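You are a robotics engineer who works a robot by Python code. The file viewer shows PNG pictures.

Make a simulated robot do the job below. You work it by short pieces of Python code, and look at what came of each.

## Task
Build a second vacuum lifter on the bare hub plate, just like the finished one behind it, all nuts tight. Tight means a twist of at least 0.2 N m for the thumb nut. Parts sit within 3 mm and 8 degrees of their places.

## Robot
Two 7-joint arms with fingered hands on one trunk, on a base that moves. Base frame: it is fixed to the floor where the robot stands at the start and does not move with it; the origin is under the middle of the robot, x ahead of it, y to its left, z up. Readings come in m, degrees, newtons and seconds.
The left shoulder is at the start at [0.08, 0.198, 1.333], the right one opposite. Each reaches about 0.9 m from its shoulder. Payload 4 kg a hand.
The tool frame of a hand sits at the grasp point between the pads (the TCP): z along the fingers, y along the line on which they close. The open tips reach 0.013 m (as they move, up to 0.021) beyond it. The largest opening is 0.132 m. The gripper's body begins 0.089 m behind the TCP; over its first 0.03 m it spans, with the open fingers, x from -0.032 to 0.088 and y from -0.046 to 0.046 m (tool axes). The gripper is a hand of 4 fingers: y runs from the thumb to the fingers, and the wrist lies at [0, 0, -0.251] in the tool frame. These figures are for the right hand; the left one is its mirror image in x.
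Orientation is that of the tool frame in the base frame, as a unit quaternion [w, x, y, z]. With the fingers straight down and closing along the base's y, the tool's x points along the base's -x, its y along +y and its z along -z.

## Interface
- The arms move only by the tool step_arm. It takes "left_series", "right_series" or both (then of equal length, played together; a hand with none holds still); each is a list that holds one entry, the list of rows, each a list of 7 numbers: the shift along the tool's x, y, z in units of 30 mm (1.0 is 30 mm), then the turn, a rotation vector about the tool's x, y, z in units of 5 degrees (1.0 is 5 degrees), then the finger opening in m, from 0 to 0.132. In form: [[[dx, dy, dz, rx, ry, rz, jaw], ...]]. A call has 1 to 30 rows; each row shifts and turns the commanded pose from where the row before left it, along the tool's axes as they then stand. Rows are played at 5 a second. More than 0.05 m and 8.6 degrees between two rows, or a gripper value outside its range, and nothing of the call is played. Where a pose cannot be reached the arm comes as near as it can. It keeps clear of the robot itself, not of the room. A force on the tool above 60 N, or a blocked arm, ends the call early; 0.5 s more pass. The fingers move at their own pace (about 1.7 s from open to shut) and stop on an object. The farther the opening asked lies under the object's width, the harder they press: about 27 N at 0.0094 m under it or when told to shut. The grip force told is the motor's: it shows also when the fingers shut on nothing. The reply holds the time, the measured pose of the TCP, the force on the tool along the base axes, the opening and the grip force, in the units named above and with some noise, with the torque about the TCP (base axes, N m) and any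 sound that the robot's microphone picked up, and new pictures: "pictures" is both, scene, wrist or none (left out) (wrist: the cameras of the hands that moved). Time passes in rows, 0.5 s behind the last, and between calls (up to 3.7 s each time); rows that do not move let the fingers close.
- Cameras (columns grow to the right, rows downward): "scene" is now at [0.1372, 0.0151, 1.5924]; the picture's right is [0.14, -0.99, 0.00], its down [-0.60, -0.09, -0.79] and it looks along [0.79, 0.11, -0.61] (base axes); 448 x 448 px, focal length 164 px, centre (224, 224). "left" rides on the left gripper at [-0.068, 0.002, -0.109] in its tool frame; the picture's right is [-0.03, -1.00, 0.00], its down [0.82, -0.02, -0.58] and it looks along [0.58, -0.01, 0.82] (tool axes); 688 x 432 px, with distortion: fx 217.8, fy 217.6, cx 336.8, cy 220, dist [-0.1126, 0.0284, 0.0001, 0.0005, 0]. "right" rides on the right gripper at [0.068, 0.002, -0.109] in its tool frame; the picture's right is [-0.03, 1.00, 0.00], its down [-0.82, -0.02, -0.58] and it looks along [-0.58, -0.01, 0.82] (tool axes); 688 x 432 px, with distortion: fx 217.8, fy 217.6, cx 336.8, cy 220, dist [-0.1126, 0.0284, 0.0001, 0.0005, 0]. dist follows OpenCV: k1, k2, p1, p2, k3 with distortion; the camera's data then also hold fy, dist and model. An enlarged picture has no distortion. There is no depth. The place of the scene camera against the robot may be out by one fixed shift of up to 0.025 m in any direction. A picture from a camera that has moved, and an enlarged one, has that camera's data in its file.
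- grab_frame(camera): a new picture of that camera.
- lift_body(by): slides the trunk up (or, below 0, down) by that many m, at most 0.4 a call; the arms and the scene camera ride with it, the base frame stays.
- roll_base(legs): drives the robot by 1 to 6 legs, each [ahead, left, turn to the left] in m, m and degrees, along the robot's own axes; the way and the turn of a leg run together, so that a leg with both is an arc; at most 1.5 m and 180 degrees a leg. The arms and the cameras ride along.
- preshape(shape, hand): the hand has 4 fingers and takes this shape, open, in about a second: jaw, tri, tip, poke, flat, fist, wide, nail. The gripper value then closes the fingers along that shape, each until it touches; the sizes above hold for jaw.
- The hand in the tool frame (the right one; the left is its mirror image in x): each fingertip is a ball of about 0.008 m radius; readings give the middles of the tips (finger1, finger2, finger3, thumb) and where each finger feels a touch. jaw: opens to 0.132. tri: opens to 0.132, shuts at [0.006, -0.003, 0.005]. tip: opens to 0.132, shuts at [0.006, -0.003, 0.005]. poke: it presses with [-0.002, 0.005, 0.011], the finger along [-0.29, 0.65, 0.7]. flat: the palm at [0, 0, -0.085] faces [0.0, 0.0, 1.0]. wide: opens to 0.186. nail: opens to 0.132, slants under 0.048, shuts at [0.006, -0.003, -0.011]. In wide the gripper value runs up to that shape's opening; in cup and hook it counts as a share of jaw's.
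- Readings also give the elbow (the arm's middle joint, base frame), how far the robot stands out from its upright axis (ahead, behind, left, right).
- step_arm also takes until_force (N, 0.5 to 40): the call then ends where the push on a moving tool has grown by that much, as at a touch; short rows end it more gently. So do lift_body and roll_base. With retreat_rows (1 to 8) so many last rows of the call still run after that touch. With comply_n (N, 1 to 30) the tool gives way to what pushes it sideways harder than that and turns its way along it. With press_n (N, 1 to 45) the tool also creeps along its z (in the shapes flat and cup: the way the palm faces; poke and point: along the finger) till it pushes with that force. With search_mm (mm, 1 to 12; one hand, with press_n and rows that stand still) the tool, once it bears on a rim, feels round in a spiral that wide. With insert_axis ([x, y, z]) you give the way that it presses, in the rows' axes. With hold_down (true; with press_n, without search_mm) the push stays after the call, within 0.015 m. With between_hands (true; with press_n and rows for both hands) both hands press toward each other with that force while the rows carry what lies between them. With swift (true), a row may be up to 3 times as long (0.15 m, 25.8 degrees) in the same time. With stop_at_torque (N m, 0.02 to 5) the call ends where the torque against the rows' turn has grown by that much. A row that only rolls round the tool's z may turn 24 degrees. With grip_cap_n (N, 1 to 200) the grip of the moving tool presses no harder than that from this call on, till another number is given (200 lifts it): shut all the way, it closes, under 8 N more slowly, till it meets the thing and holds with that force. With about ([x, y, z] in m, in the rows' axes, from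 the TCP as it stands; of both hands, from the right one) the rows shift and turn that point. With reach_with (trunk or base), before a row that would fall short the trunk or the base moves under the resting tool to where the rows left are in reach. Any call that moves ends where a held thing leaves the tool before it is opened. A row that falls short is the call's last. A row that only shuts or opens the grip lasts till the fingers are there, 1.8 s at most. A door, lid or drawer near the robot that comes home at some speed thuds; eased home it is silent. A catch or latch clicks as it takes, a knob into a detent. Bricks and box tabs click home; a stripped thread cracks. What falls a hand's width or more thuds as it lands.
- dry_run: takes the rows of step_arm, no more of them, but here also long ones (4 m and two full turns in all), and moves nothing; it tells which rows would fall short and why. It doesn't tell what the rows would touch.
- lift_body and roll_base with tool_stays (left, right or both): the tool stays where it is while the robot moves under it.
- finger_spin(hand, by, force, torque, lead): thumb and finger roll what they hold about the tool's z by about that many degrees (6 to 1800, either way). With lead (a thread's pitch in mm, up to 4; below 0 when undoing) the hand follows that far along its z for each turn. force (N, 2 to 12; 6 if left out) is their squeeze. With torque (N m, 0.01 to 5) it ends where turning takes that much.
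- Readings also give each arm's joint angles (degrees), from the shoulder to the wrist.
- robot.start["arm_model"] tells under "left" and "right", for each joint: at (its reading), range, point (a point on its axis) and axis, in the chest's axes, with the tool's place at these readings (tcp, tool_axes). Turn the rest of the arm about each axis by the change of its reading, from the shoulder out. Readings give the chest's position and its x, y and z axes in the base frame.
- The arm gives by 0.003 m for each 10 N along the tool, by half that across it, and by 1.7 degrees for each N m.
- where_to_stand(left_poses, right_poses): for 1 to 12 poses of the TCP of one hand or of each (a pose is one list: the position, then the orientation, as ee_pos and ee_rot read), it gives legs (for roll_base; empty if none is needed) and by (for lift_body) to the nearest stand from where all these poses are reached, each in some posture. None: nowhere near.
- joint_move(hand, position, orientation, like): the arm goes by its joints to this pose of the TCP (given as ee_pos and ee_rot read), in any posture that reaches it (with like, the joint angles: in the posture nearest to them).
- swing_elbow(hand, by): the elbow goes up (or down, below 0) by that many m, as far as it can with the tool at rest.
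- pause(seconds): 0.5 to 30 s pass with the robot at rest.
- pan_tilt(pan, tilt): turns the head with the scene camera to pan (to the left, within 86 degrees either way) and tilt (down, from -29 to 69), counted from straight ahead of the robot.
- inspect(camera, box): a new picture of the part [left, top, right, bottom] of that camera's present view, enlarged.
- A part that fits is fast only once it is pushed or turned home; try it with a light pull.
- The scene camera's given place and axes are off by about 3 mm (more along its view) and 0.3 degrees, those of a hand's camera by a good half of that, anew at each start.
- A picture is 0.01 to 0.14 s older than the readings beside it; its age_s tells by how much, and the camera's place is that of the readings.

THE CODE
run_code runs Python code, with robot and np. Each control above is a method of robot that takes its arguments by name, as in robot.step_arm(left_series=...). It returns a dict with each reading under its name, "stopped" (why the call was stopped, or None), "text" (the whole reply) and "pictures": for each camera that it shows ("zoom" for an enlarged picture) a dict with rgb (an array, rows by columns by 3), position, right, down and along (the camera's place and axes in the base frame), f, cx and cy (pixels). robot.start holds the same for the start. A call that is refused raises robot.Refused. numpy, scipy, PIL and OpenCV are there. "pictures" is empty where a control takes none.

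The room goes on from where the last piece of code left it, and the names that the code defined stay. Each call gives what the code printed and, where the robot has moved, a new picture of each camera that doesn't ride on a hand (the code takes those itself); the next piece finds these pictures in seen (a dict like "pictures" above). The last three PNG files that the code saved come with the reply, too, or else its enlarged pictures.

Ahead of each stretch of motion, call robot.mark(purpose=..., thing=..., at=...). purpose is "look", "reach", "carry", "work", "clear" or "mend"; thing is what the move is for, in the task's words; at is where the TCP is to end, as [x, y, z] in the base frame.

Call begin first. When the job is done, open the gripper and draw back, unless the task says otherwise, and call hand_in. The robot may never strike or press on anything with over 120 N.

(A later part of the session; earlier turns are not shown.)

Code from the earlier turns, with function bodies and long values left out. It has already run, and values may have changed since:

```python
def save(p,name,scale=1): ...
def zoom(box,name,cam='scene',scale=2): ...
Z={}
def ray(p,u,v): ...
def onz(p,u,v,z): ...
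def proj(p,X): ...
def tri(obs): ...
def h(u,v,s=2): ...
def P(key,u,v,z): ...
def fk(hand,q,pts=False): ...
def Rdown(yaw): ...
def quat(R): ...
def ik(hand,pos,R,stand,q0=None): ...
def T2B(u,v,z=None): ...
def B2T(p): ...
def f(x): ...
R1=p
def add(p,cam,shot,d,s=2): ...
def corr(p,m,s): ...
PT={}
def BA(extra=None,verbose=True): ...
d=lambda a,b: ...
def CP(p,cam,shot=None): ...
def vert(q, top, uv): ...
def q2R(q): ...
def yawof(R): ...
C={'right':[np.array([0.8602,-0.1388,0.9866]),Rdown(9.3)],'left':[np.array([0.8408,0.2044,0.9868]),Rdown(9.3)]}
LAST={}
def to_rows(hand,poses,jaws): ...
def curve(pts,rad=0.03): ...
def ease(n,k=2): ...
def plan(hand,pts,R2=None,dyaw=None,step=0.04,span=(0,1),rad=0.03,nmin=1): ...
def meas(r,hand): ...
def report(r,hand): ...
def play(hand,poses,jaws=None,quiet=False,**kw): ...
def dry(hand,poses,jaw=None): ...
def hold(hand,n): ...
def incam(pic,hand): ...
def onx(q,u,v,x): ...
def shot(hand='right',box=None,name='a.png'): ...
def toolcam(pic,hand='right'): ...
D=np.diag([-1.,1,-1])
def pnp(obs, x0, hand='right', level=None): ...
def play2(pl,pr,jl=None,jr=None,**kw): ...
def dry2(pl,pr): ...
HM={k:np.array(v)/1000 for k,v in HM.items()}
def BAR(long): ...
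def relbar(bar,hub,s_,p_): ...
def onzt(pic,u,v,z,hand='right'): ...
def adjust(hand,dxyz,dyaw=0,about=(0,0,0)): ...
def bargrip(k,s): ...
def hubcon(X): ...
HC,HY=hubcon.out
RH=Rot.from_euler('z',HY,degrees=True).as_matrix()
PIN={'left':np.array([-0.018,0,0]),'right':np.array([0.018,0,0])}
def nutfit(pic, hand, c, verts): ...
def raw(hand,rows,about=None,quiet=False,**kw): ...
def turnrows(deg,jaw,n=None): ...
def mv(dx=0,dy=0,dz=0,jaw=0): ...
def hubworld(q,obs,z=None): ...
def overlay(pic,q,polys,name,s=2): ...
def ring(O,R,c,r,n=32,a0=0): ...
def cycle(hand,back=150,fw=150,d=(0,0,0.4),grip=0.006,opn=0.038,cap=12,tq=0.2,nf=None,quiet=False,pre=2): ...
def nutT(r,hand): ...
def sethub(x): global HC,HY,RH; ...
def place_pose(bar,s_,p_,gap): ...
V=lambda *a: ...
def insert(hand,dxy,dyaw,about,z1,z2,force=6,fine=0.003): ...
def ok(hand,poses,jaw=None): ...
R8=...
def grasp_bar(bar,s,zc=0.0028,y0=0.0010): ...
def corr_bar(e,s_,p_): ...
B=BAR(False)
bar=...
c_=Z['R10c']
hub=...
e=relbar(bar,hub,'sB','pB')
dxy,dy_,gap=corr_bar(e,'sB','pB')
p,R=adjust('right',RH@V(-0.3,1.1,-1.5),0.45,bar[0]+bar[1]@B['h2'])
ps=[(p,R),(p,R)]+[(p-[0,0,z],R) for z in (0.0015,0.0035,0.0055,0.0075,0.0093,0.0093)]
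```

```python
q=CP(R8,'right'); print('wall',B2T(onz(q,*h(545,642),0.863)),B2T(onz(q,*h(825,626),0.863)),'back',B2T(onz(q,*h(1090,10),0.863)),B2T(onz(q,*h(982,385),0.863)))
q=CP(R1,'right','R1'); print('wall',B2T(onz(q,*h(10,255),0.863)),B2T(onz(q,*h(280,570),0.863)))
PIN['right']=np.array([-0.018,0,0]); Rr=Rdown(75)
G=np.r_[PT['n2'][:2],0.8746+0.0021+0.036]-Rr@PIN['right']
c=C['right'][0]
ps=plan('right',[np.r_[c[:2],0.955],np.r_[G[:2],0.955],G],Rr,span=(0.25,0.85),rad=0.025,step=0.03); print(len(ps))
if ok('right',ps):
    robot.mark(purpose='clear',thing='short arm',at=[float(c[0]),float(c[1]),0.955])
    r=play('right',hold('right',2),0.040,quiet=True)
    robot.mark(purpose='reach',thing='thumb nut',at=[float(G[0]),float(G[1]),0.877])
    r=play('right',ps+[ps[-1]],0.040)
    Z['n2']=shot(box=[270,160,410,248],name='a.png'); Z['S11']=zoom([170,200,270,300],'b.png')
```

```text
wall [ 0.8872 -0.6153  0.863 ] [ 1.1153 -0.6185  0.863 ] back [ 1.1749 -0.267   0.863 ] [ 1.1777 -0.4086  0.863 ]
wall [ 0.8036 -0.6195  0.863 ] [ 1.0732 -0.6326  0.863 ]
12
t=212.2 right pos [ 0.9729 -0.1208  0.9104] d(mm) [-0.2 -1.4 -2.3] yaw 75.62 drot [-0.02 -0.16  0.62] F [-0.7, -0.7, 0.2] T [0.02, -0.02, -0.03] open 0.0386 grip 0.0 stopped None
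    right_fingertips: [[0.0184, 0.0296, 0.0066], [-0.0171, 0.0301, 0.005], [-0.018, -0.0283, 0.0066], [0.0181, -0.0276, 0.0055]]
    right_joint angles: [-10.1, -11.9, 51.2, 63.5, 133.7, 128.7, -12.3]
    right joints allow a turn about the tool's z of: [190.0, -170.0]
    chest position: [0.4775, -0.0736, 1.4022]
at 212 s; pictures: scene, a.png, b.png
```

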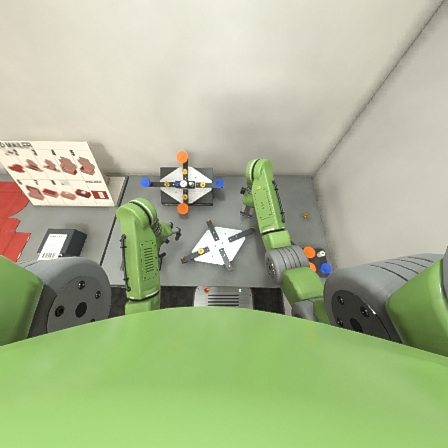

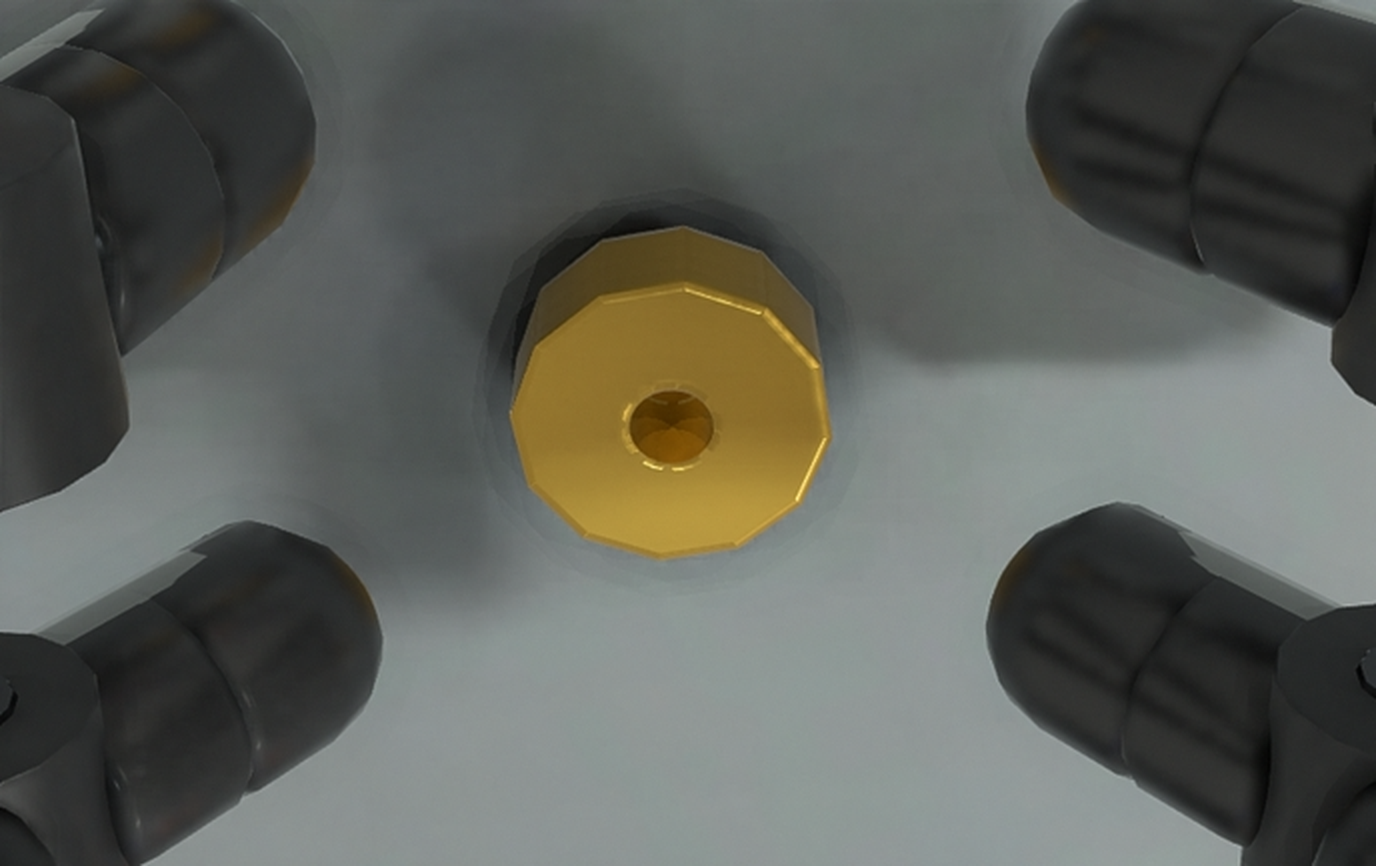

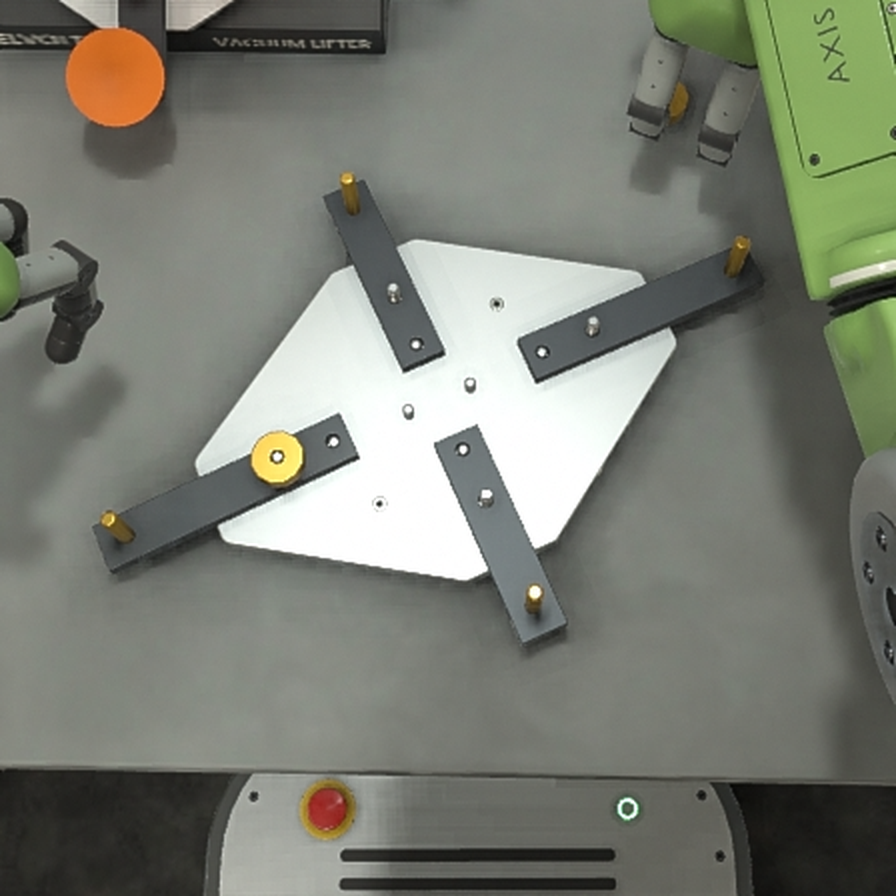

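```python
import inspect as _i
print(list(Z.keys()))
save(Z['n2'],'a.png',2)
```

```text
['ref', 'hub', 'man', 'rack', 'tray', 'left', 'r1', 'r2', 'hub1', 'ref1', 'R1hub', 'R1rack', 'R1ref', 'R2a', 'R2b', 'R2c', 'g4', 'g4b', 'g4c', 'g4d', 'R3', 'L3', 'R3n', 'S3', 'R3h', 'R3t', 'R3d', 'i4', 'i4a', 'i4b', 'i4c', 'i4d', 'L4', 'L4h', 'L4p', 'R4', 'n1g', 'chk', 'chks', 'L5', 'L5a', 'L5b', 'L5c', 'L6', 'L6a', 'L7', 'L8', 'S9', 'L9', 'Sm', 'R5', 'S10', 'g3', 'R6', 'R6b', 'R6c', 'R6d', 'R6e', 'R7', 'R7b', 'R8', 'g2', 'R9a', 'R9', 'R9d', 'R10a', 'R10b', 'R10c', 'R10', 'R11', 'g1', 'n2', 'S11']
at 212 s; pictures: a.png
```

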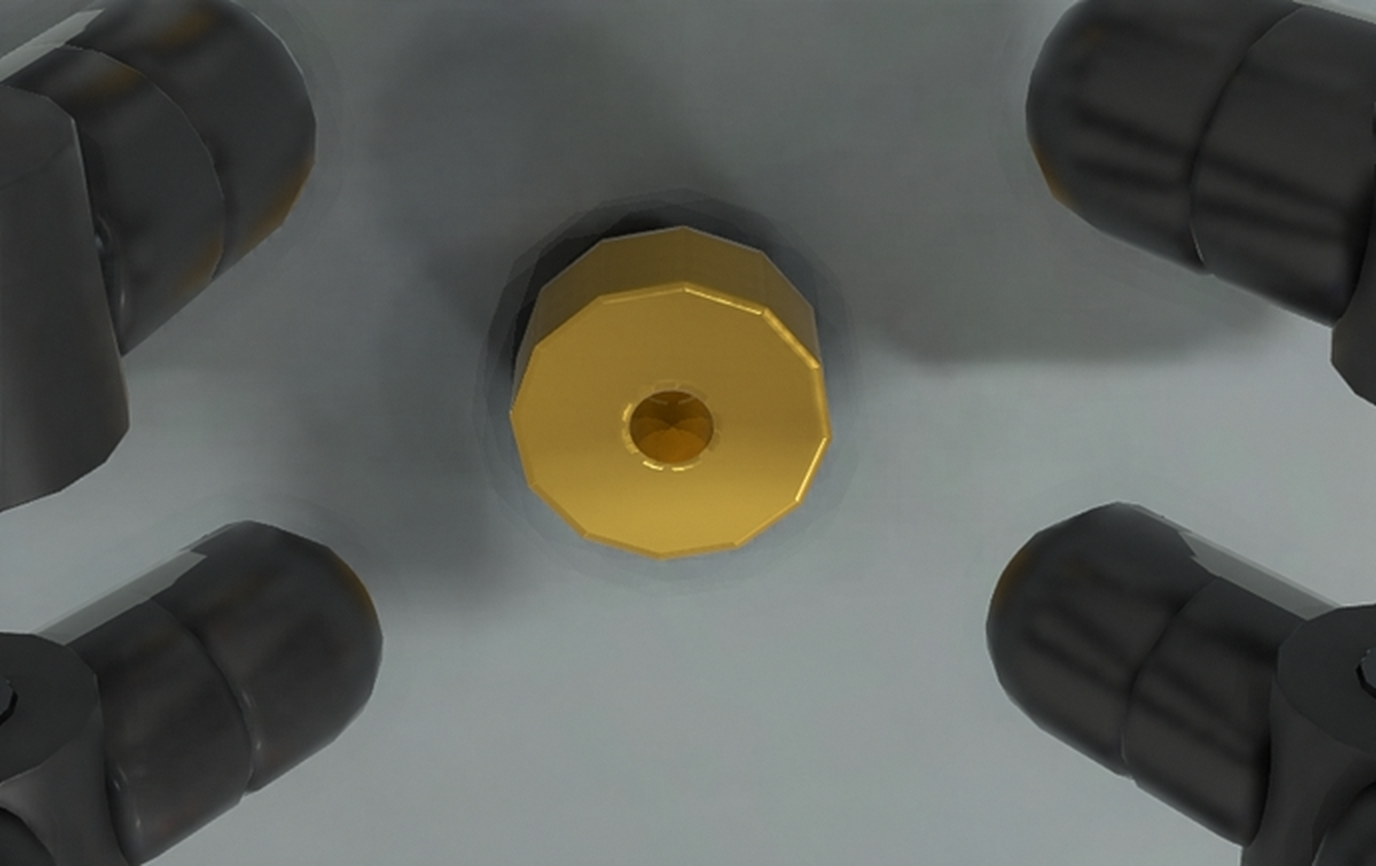

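```python
X,a=nutfit(Z['n2'],'right',(672,427),[(510,412),(831,437),(527,485),(801,504),(586,538),(738,548),(661,560),(685,283)])
p,R=meas(LAST['r'],'right'); print(p+R@X)
Z['S12']=zoom([60,120,400,440],'b.png')
Z['n2w']=shot('right',None,'a.png')
```

```text
nut top [-19.82   0.75  36.  ] corner angle from tool x 5.9
[ 0.9772 -0.1014  0.8744]
at 212 s; pictures: b.png, a.png
```

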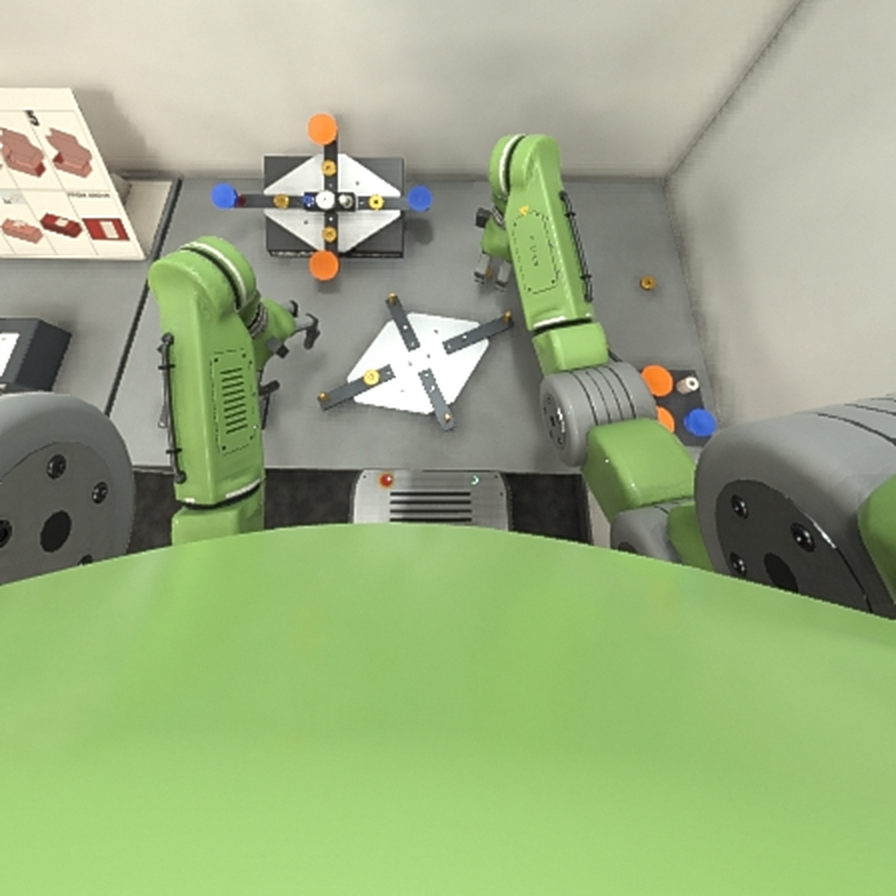

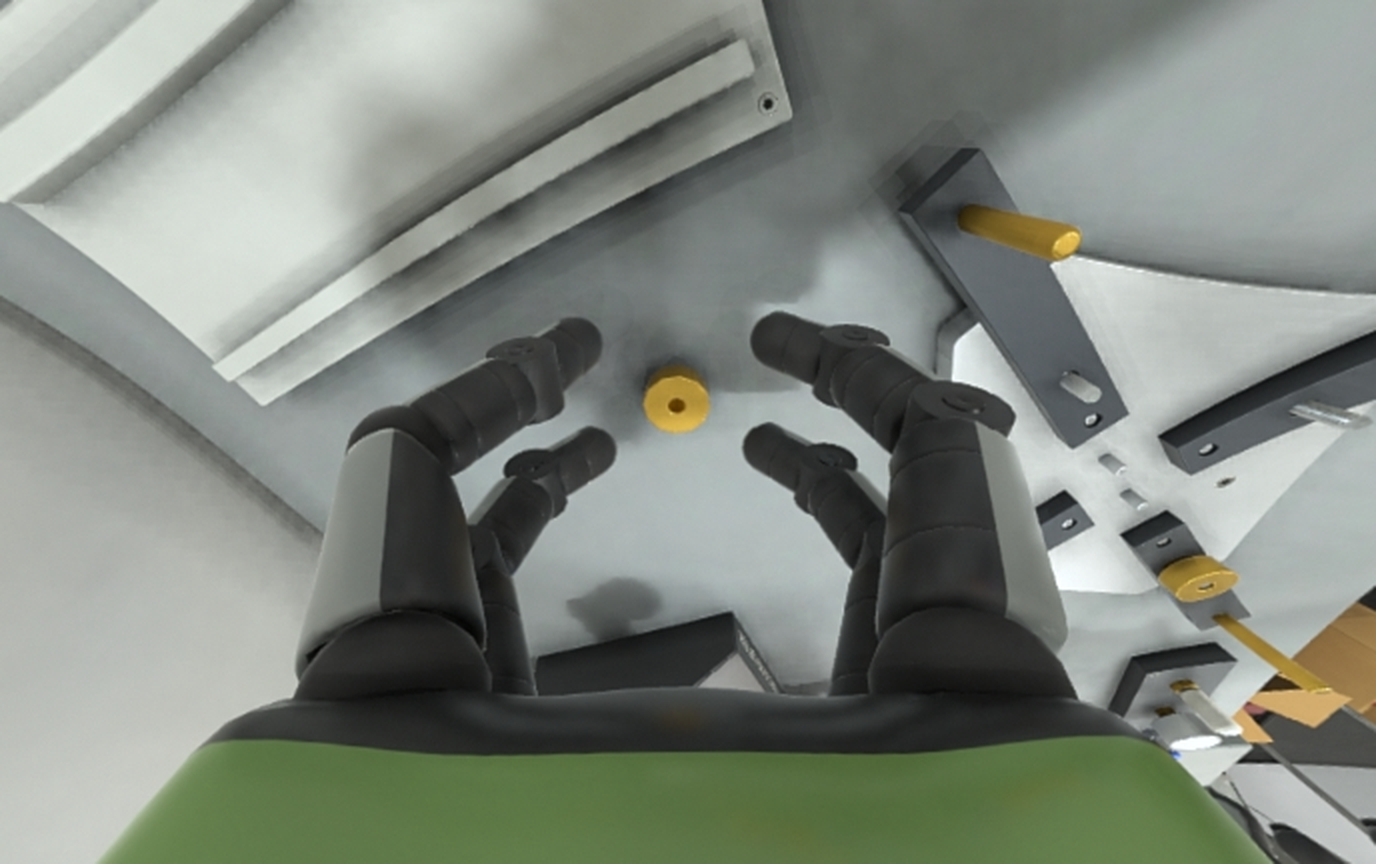

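```python
hand='right'
p0,R0=C[hand]
d=R0@(X-np.array([-0.018,0.001,0.0021]))
pT,RT=adjust(hand,d,15-a,PIN[hand])
robot.mark(purpose='reach',thing='thumb nut',at=[float(x) for x in pT])
ps=[adjust(hand,np.r_[d[:2]*min(1,t*1.5),d[2]*t],(15-a)*min(1,t*1.5),PIN[hand]) for t in ease(5)]
print(ok(hand,ps))
r=play(hand,ps+[ps[-1]],0.038,until_force=5)
if not r['stopped']:
    r=play(hand,hold(hand,5),0.006,grip_cap_n=11)
Z['n2g']=shot('right',[258,130,430,238],'a.png')
```

```text
True
t=214.2 right pos [ 0.9772 -0.1207  0.8786] d(mm) [ 0.6 -2.5 -0.2] yaw 84.49 drot [-0.18 -0.32  0.38] F [0.0, 0.0, 0.0] T [-0.02, -0.02, 0.02] open 0.0362 grip 0.1 stopped None
    right_fingertips: [[0.0184, 0.0272, 0.0056], [-0.0179, 0.027, 0.0054], [-0.0172, -0.0269, 0.006], [0.0193, -0.0266, 0.0059]]
    right_joint angles: [-10.1, -9.1, 46.3, 61.0, 138.3, 121.1, -16.7]
    right joints allow a turn about the tool's z of: [190.0, -160.0]
    chest position: [0.4778, -0.0737, 1.4021]
t=220.1 right pos [ 0.9772 -0.1208  0.8784] d(mm) [ 0.6 -2.6 -0.4] yaw 84.49 drot [-0.18 -0.32  0.38] F [0.3, 0.0, 0.5] T [0.01, -0.01, -0.02] open 0.0155 grip 10.8 stopped None
    right_mean force: [-0.01, 0.06, -0.43]
    right_fingertips: [[0.0179, 0.0047, 0.0003], [-0.0174, 0.0191, 0.0046], [-0.0183, -0.017, 0.0054], [0.0189, -0.0081, 0.002]]
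    right_touch: [-, [-0.0178, 0.012, 0.0051], [-0.0188, -0.0121, 0.0058], -]
    right_joint angles: [-10.1, -9.1, 46.3, 60.9, 138.3, 121.1, -16.6]
    right joints allow a turn about the tool's z of: [190.0, -160.0]
    chest position: [0.4778, -0.0738, 1.4021]
at 220 s; pictures: scene, a.png
```

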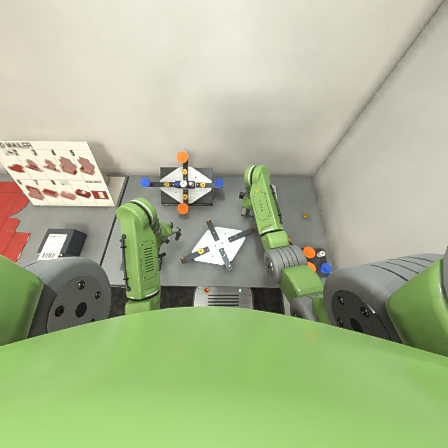

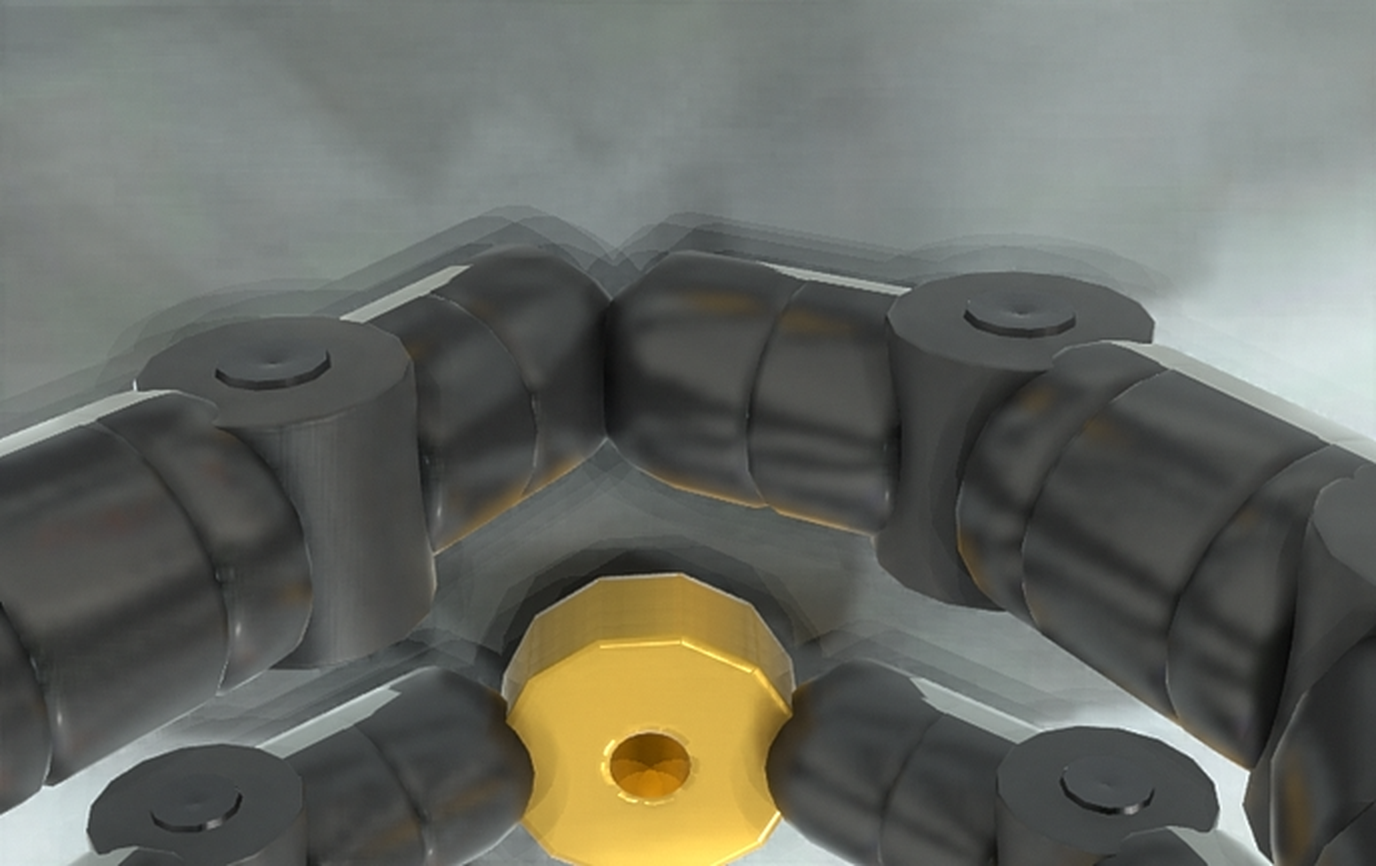

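```python
stud=HC+RH@V(58,0,22)
RT=Rdown(106); pT=stud+[0,0,0.0141+0.010]-RT@PIN['right']
robot.mark(purpose='carry',thing='thumb nut',at=[float(x) for x in pT-[0,0,0.016]])
p0=C['right'][0]
ps=plan('right',[np.r_[p0[:2],0.955],np.r_[pT[:2],0.955],pT],R2=RT,step=0.035,span=(0.1,0.8),rad=0.03)
if ok('right',ps):
    r=play('right',ps+[ps[-1]]*2,0.006)
Z['b1']=shot('right',None,'a.png')
Z['b1z']=shot('right',[238,150,438,275],'b.png')
```

```text
t=222.9 right pos [0.8396 0.0031 0.9199] d(mm) [ 1.2 -2.4 -1.7] yaw 106.26 drot [0.16 0.02 0.26] F [0.0, -1.0, -0.4] T [0.0, 0.01, 0.0] open 0.0154 grip 11.0 stopped None
    right_mean force: [0.27, 0.19, -1.29]
    right_fingertips: [[0.0179, 0.0047, 0.0003], [-0.0174, 0.0191, 0.0046], [-0.0183, -0.017, 0.0054], [0.0189, -0.0081, 0.002]]
    right_touch: [-, [-0.0181, 0.0116, 0.0053], [-0.0189, -0.0127, 0.0049], -]
    right_joint angles: [-36.5, -22.4, 55.1, 73.9, 129.7, 135.2, -20.9]
    right joints allow a turn about the tool's z of: [210.0, -160.0]
    chest position: [0.4771, -0.0723, 1.3971]
at 224 s; pictures: scene, a.png, b.png
```

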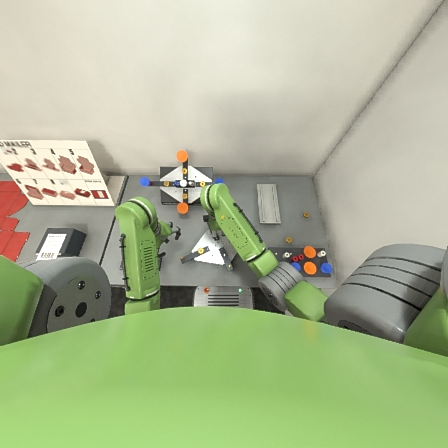

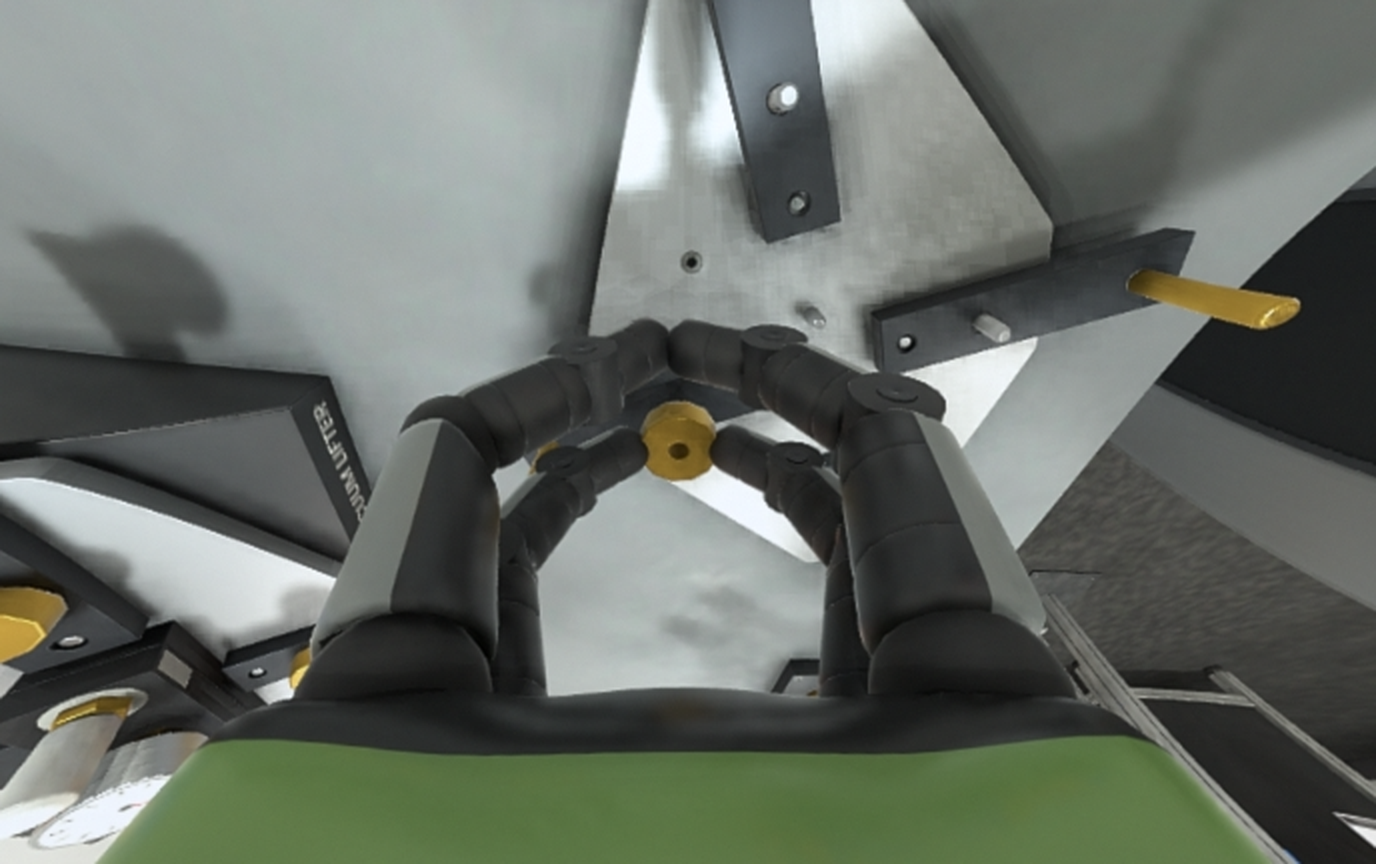

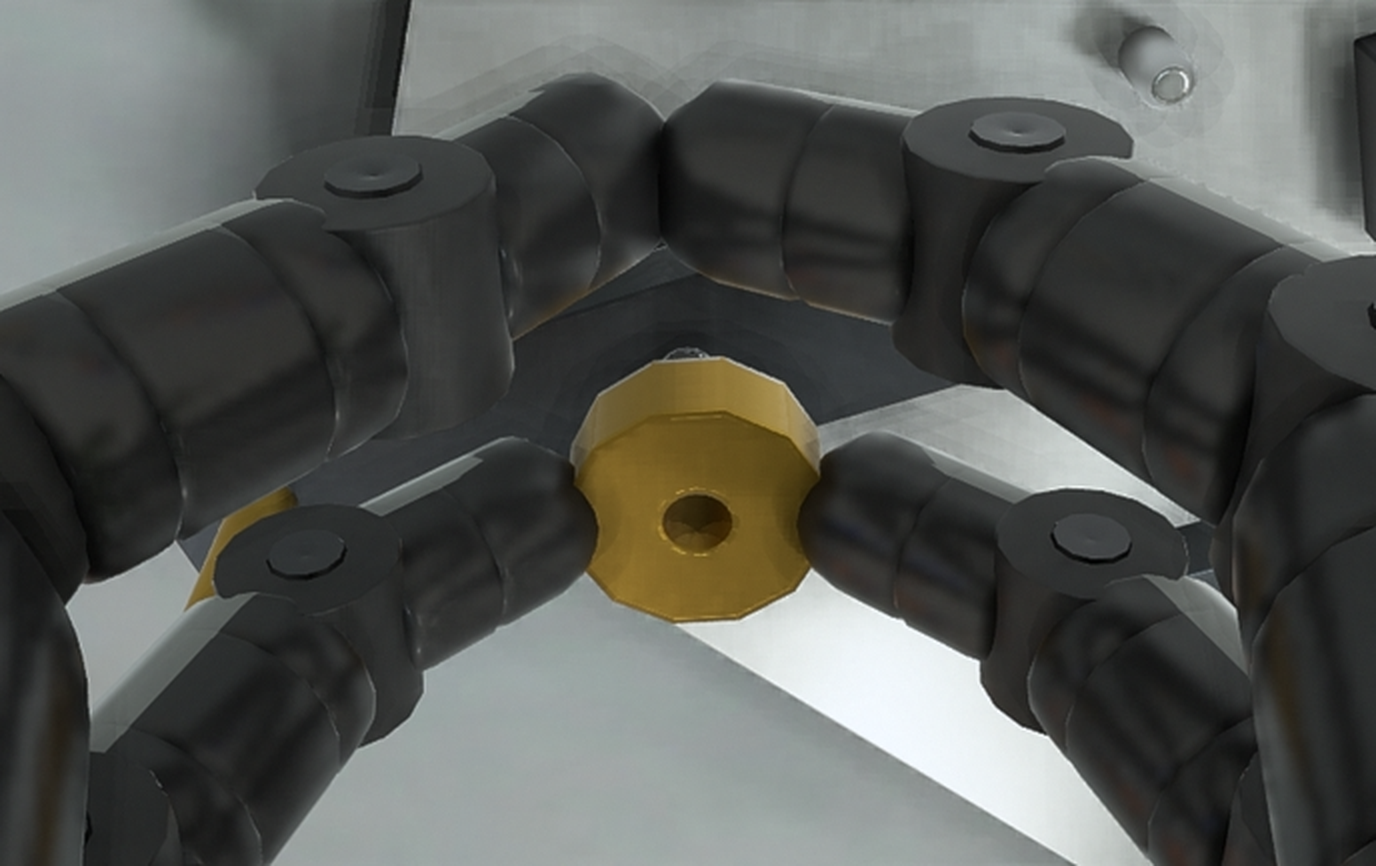

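```python
print(HM)
Z['b1a']=shot('right',[310,30,480,170],'a.png')
Z['b1b']=shot('right',[390,120,530,200],'b.png')
Z['S13']=zoom([268,222,343,297],'c.png')
Z['S13w']=zoom([240,170,350,290],'/tmp/x.png') if False else None
```

```text
{'cL': array([0.    , 0.017 , 0.0091]), 'cR': array([ 0.    , -0.017 ,  0.0091]), 'pL': array([0.    , 0.057 , 0.0081]), 'pR': array([ 0.    , -0.057 ,  0.0081]), 'sL': array([0.   , 0.085, 0.022]), 'sR': array([ 0.   , -0.085,  0.022]), 'pB': array([0.03  , 0.    , 0.0081]), 'pF': array([-0.03  ,  0.    ,  0.0081]), 'sB': array([0.058, 0.   , 0.022]), 'sF': array([-0.058,  0.   ,  0.022]), 'scrB': array([ 0.036, -0.048,  0.   ]), 'scrF': array([-0.036,  0.048,  0.   ]), 'kBL': array([0.0874, 0.024 , 0.    ]), 'kBR': array([ 0.0874, -0.024 ,  0.    ]), 'kFL': array([-0.0874,  0.024 ,  0.    ]), 'kFR': array([-0.0874, -0.024 ,  0.    ]), 'kLB': array([0.021 , 0.1243, 0.    ]), 'kLF': array([-0.021 ,  0.1243,  0.    ]), 'kRB': array([ 0.021 , -0.1243,  0.    ]), 'kRF': array([-0.021 , -0.1243,  0.    ]), 'tL': array([-0.001,  0.164,  0.048])}
at 227 s; pictures: a.png, b.png, c.png
```

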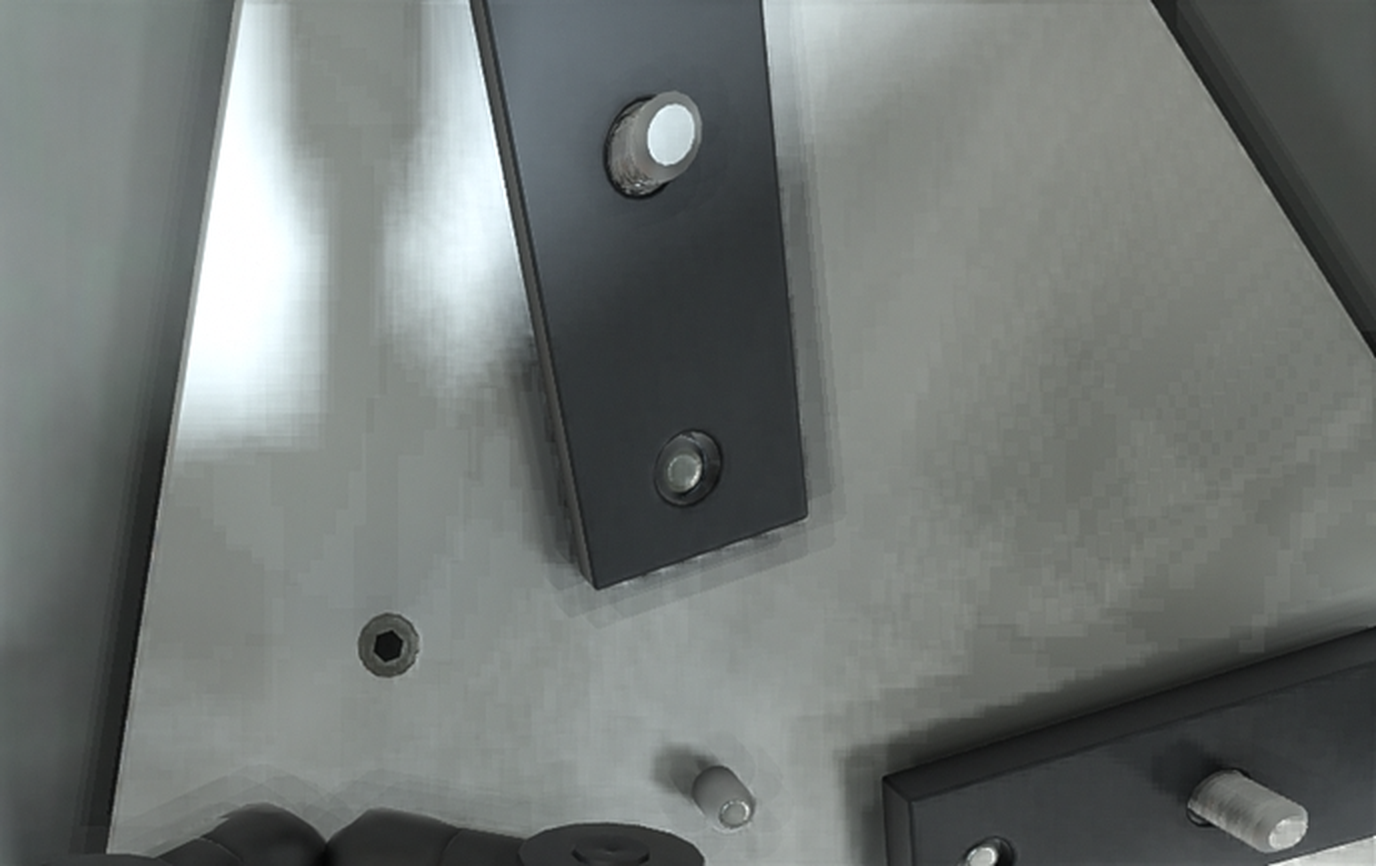

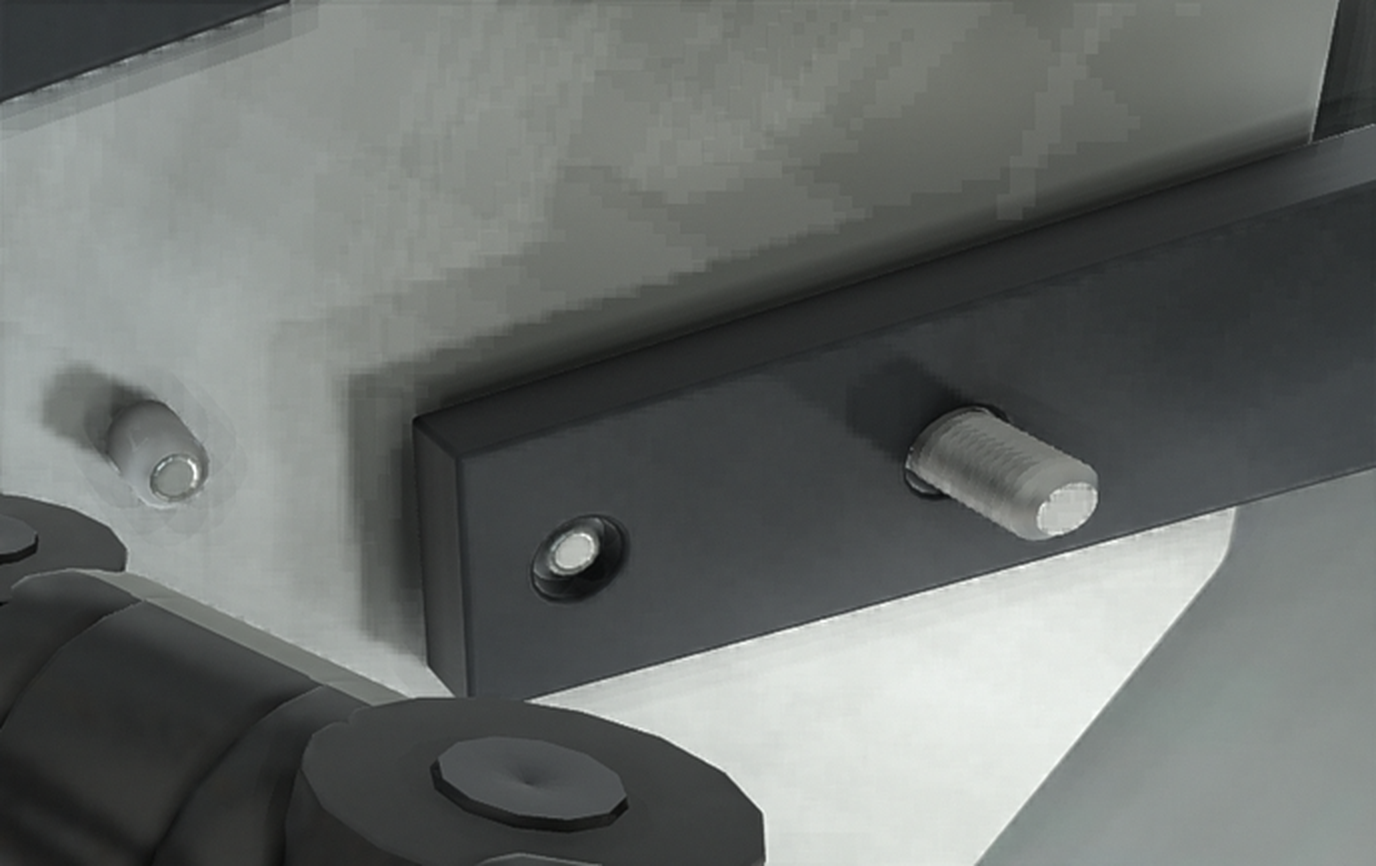

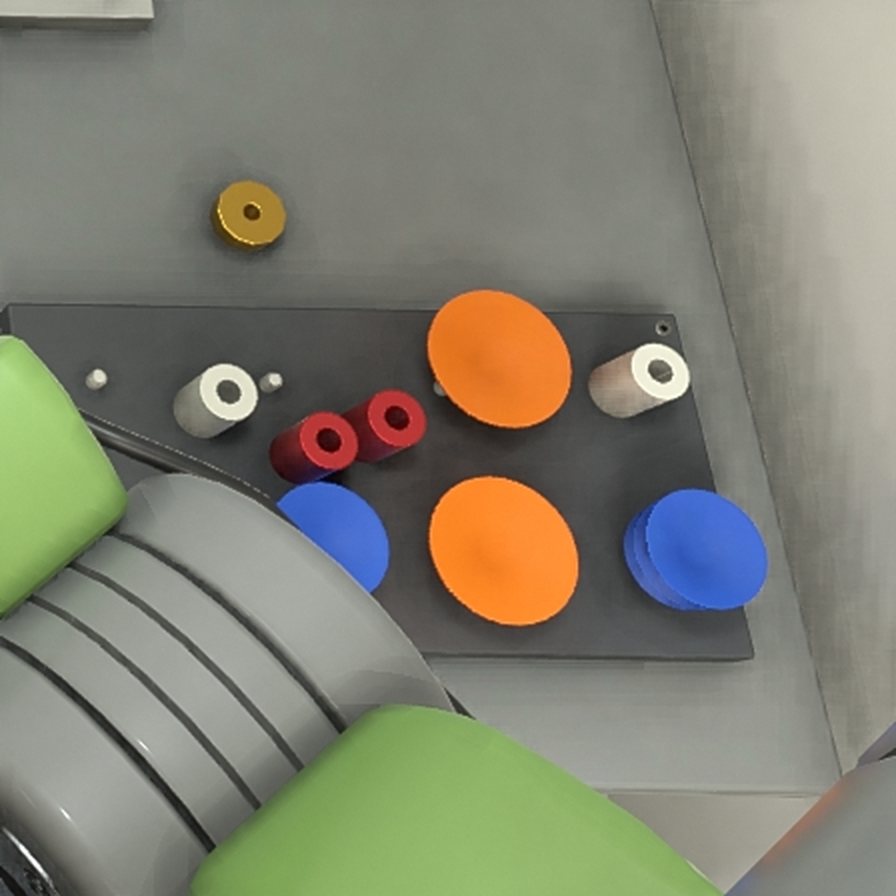

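```python
def hubguess(hand):
    p,R=meas(LAST['r'],hand); o=R.T@(HC-p); Rm=R.T@RH; A=D.T@Rm
    return [*o,np.degrees(np.arctan2(A[1,0],A[0,0]))]
A_,B_,Zz=Z['b1a'],Z['b1b'],Z['b1z']
obs=[(A_,HM['sR'],671,133),(A_,HM['pR'],684,467),(A_,HM['scrB'],388,646),(A_,HM['cR'],736,812),(A_,HM['sF'],1288,831),(B_,HM['cR'],175,476),(B_,HM['pF'],574,551),(B_,HM['sF'],1066,508),(Zz,HM['cR'],1171,83)]
g=hubguess('right'); print(np.array(g))
for lv in (None,0.005):
    O,Rh=pnp(obs,g,'right',lv); print('stud',((O+Rh@HM['sB'])*1000).round(2))
Xn,an=nutfit(Zz,'right',(697,523),[(647,413),(724,410),(739,619),(665,622),(610,600),(791,594)])
overlay(Zz,toolcam(Zz,'right'),[(ring(O,Rh,V(58,0,10),0.0034),(255,0,0)),(ring(O,Rh,V(58,0,22),0.003),(0,255,0)),(ring(Xn,np.eye(3),V(0,0,0.4),0.013,12,an),(0,255,255)),(ring(Xn,np.eye(3),V(0,0,11.6),0.013,12,an),(0,255,255))],'a.png')
```

```text
[ -0.0037   0.0559   0.0444 -73.1519]
pnp [-3.2  55.54 45.37] yaw,tilt [-72.85  -0.13   0.09] rms 0.44
stud [-20.33   0.06  23.52]
pnp [-3.21 55.52 45.32] yaw,tilt [-72.86  -0.08   0.02] rms 0.42
stud [-20.31   0.07  23.4 ]
nut top [-16.29   1.2    2.14] corner angle from tool x 13.0
at 227 s; pictures: a.png
```

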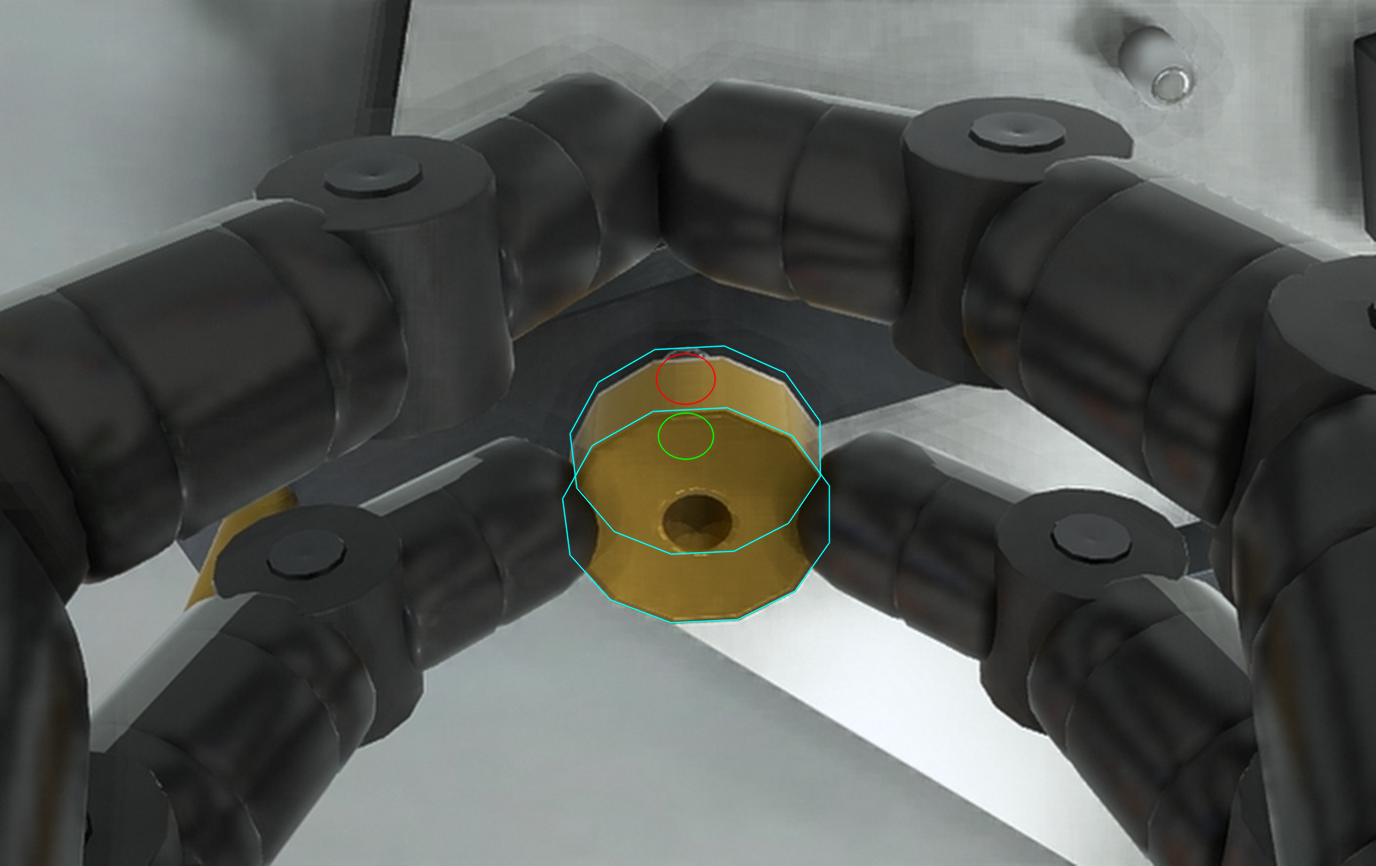

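```python
Z['b1n']=shot('right',[308,194,372,246],'a.png')
print(nutfit(Z['n2g'],'right',(650,765),[(604,645),(683,641),(753,670),(542,676)]))
```

```text
nut top [-22.26   1.29  10.36] corner angle from tool x 14.0
(array([-0.0223,  0.0013,  0.0104]), np.float64(13.989892145388653))
at 229 s; pictures: a.png
```

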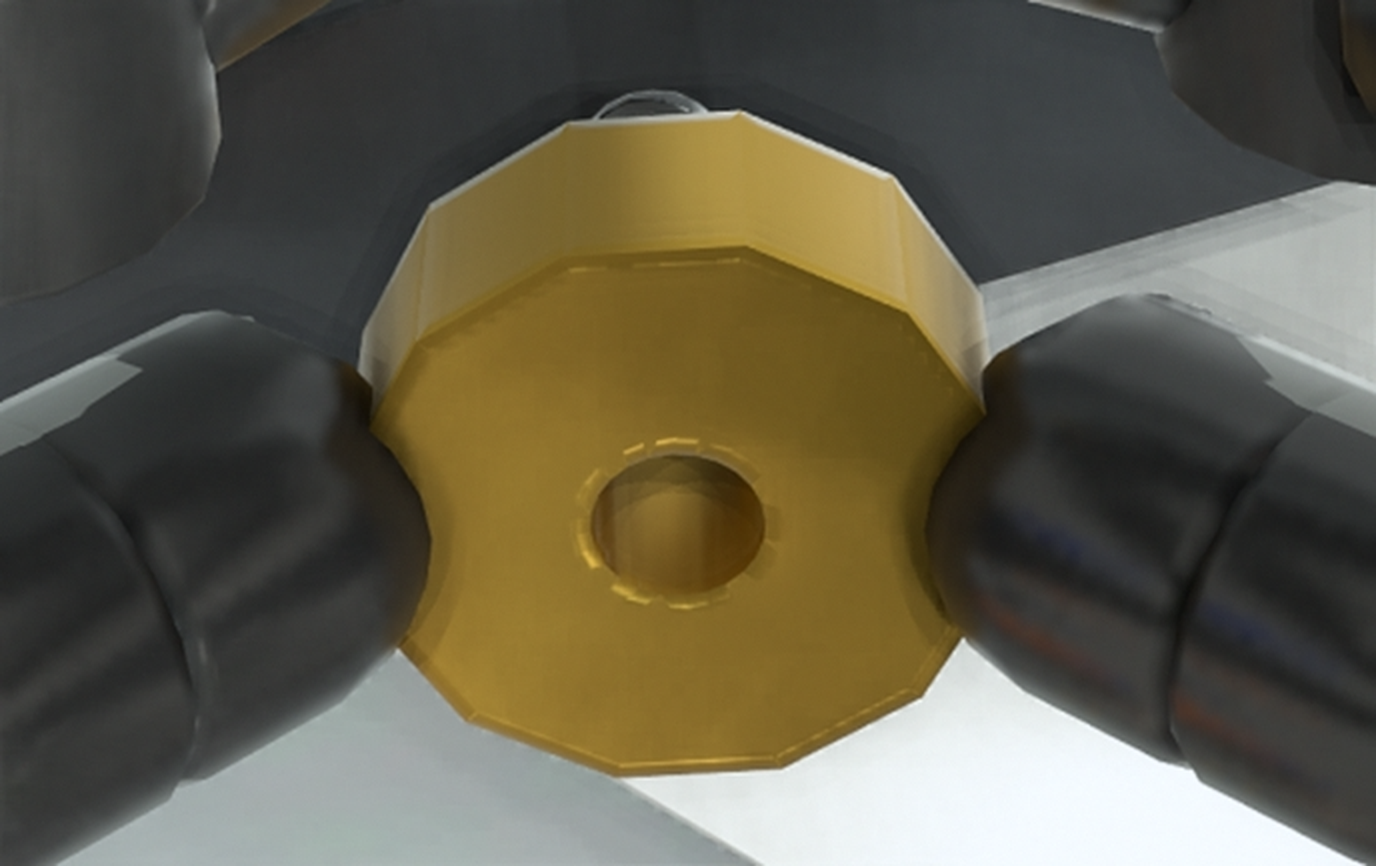

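```python
def nut6(pic,hand,c,top,bot,x0,level=None):
    m=lambda ph,z:np.array([-0.013*np.cos(np.radians(ph)),0.013*np.sin(np.radians(ph)),z])
    obs=[(pic,m(ph,-0.0005),*uv) for ph,uv in top.items()]+[(pic,m(ph,-0.0115),*uv) for ph,uv in bot.items()]
    if c is not None: obs.append((pic,np.array([0,0,-0.0004]),*c))
    O,R=pnp(obs,x0,hand,level); print('bottom',((O+R@V(0,0,-12))*1000).round(2)); return O,R
On,Rn=nut6(Z['b1n'],'right',(678,523),{-15:(563,255),15:(746,247),45:(908,312),-45:(428,330),165:(783,768),195:(615,777),135:(922,699),225:(469,722)},{-15:(568,122),15:(741,110),45:(893,175),-45:(428,208),75:(981,291),-75:(362,332)},[-0.017,0.001,0.002,0])
print('table picture'); 
O2,R2=nut6(Z['n2g'],'right',(650,765),{-15:(604,642),15:(683,639),45:(753,667),-45:(540,674)},{-15:(604,577),15:(679,573),45:(745,600),-45:(540,612)},[-0.017,0.001,0.002,0])
print('hole edge',onzt(Z['b1n'],652,91,(O+Rh@V(58,0,10))[2])*1000)
```

```text
pnp [-19.07   1.31   5.42] yaw,tilt [ 2.7   0.2  -2.77] rms 2.2
bottom [-19.65   1.27  17.4 ]
table picture
pnp [-21.93   1.29  10.05] yaw,tilt [ 1.17  0.92 -0.81] rms 0.82
bottom [-22.1    1.09  22.05]
hole edge [-16.3438   0.408   35.4027]
at 229 s; pictures: none, as the robot has not moved
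```

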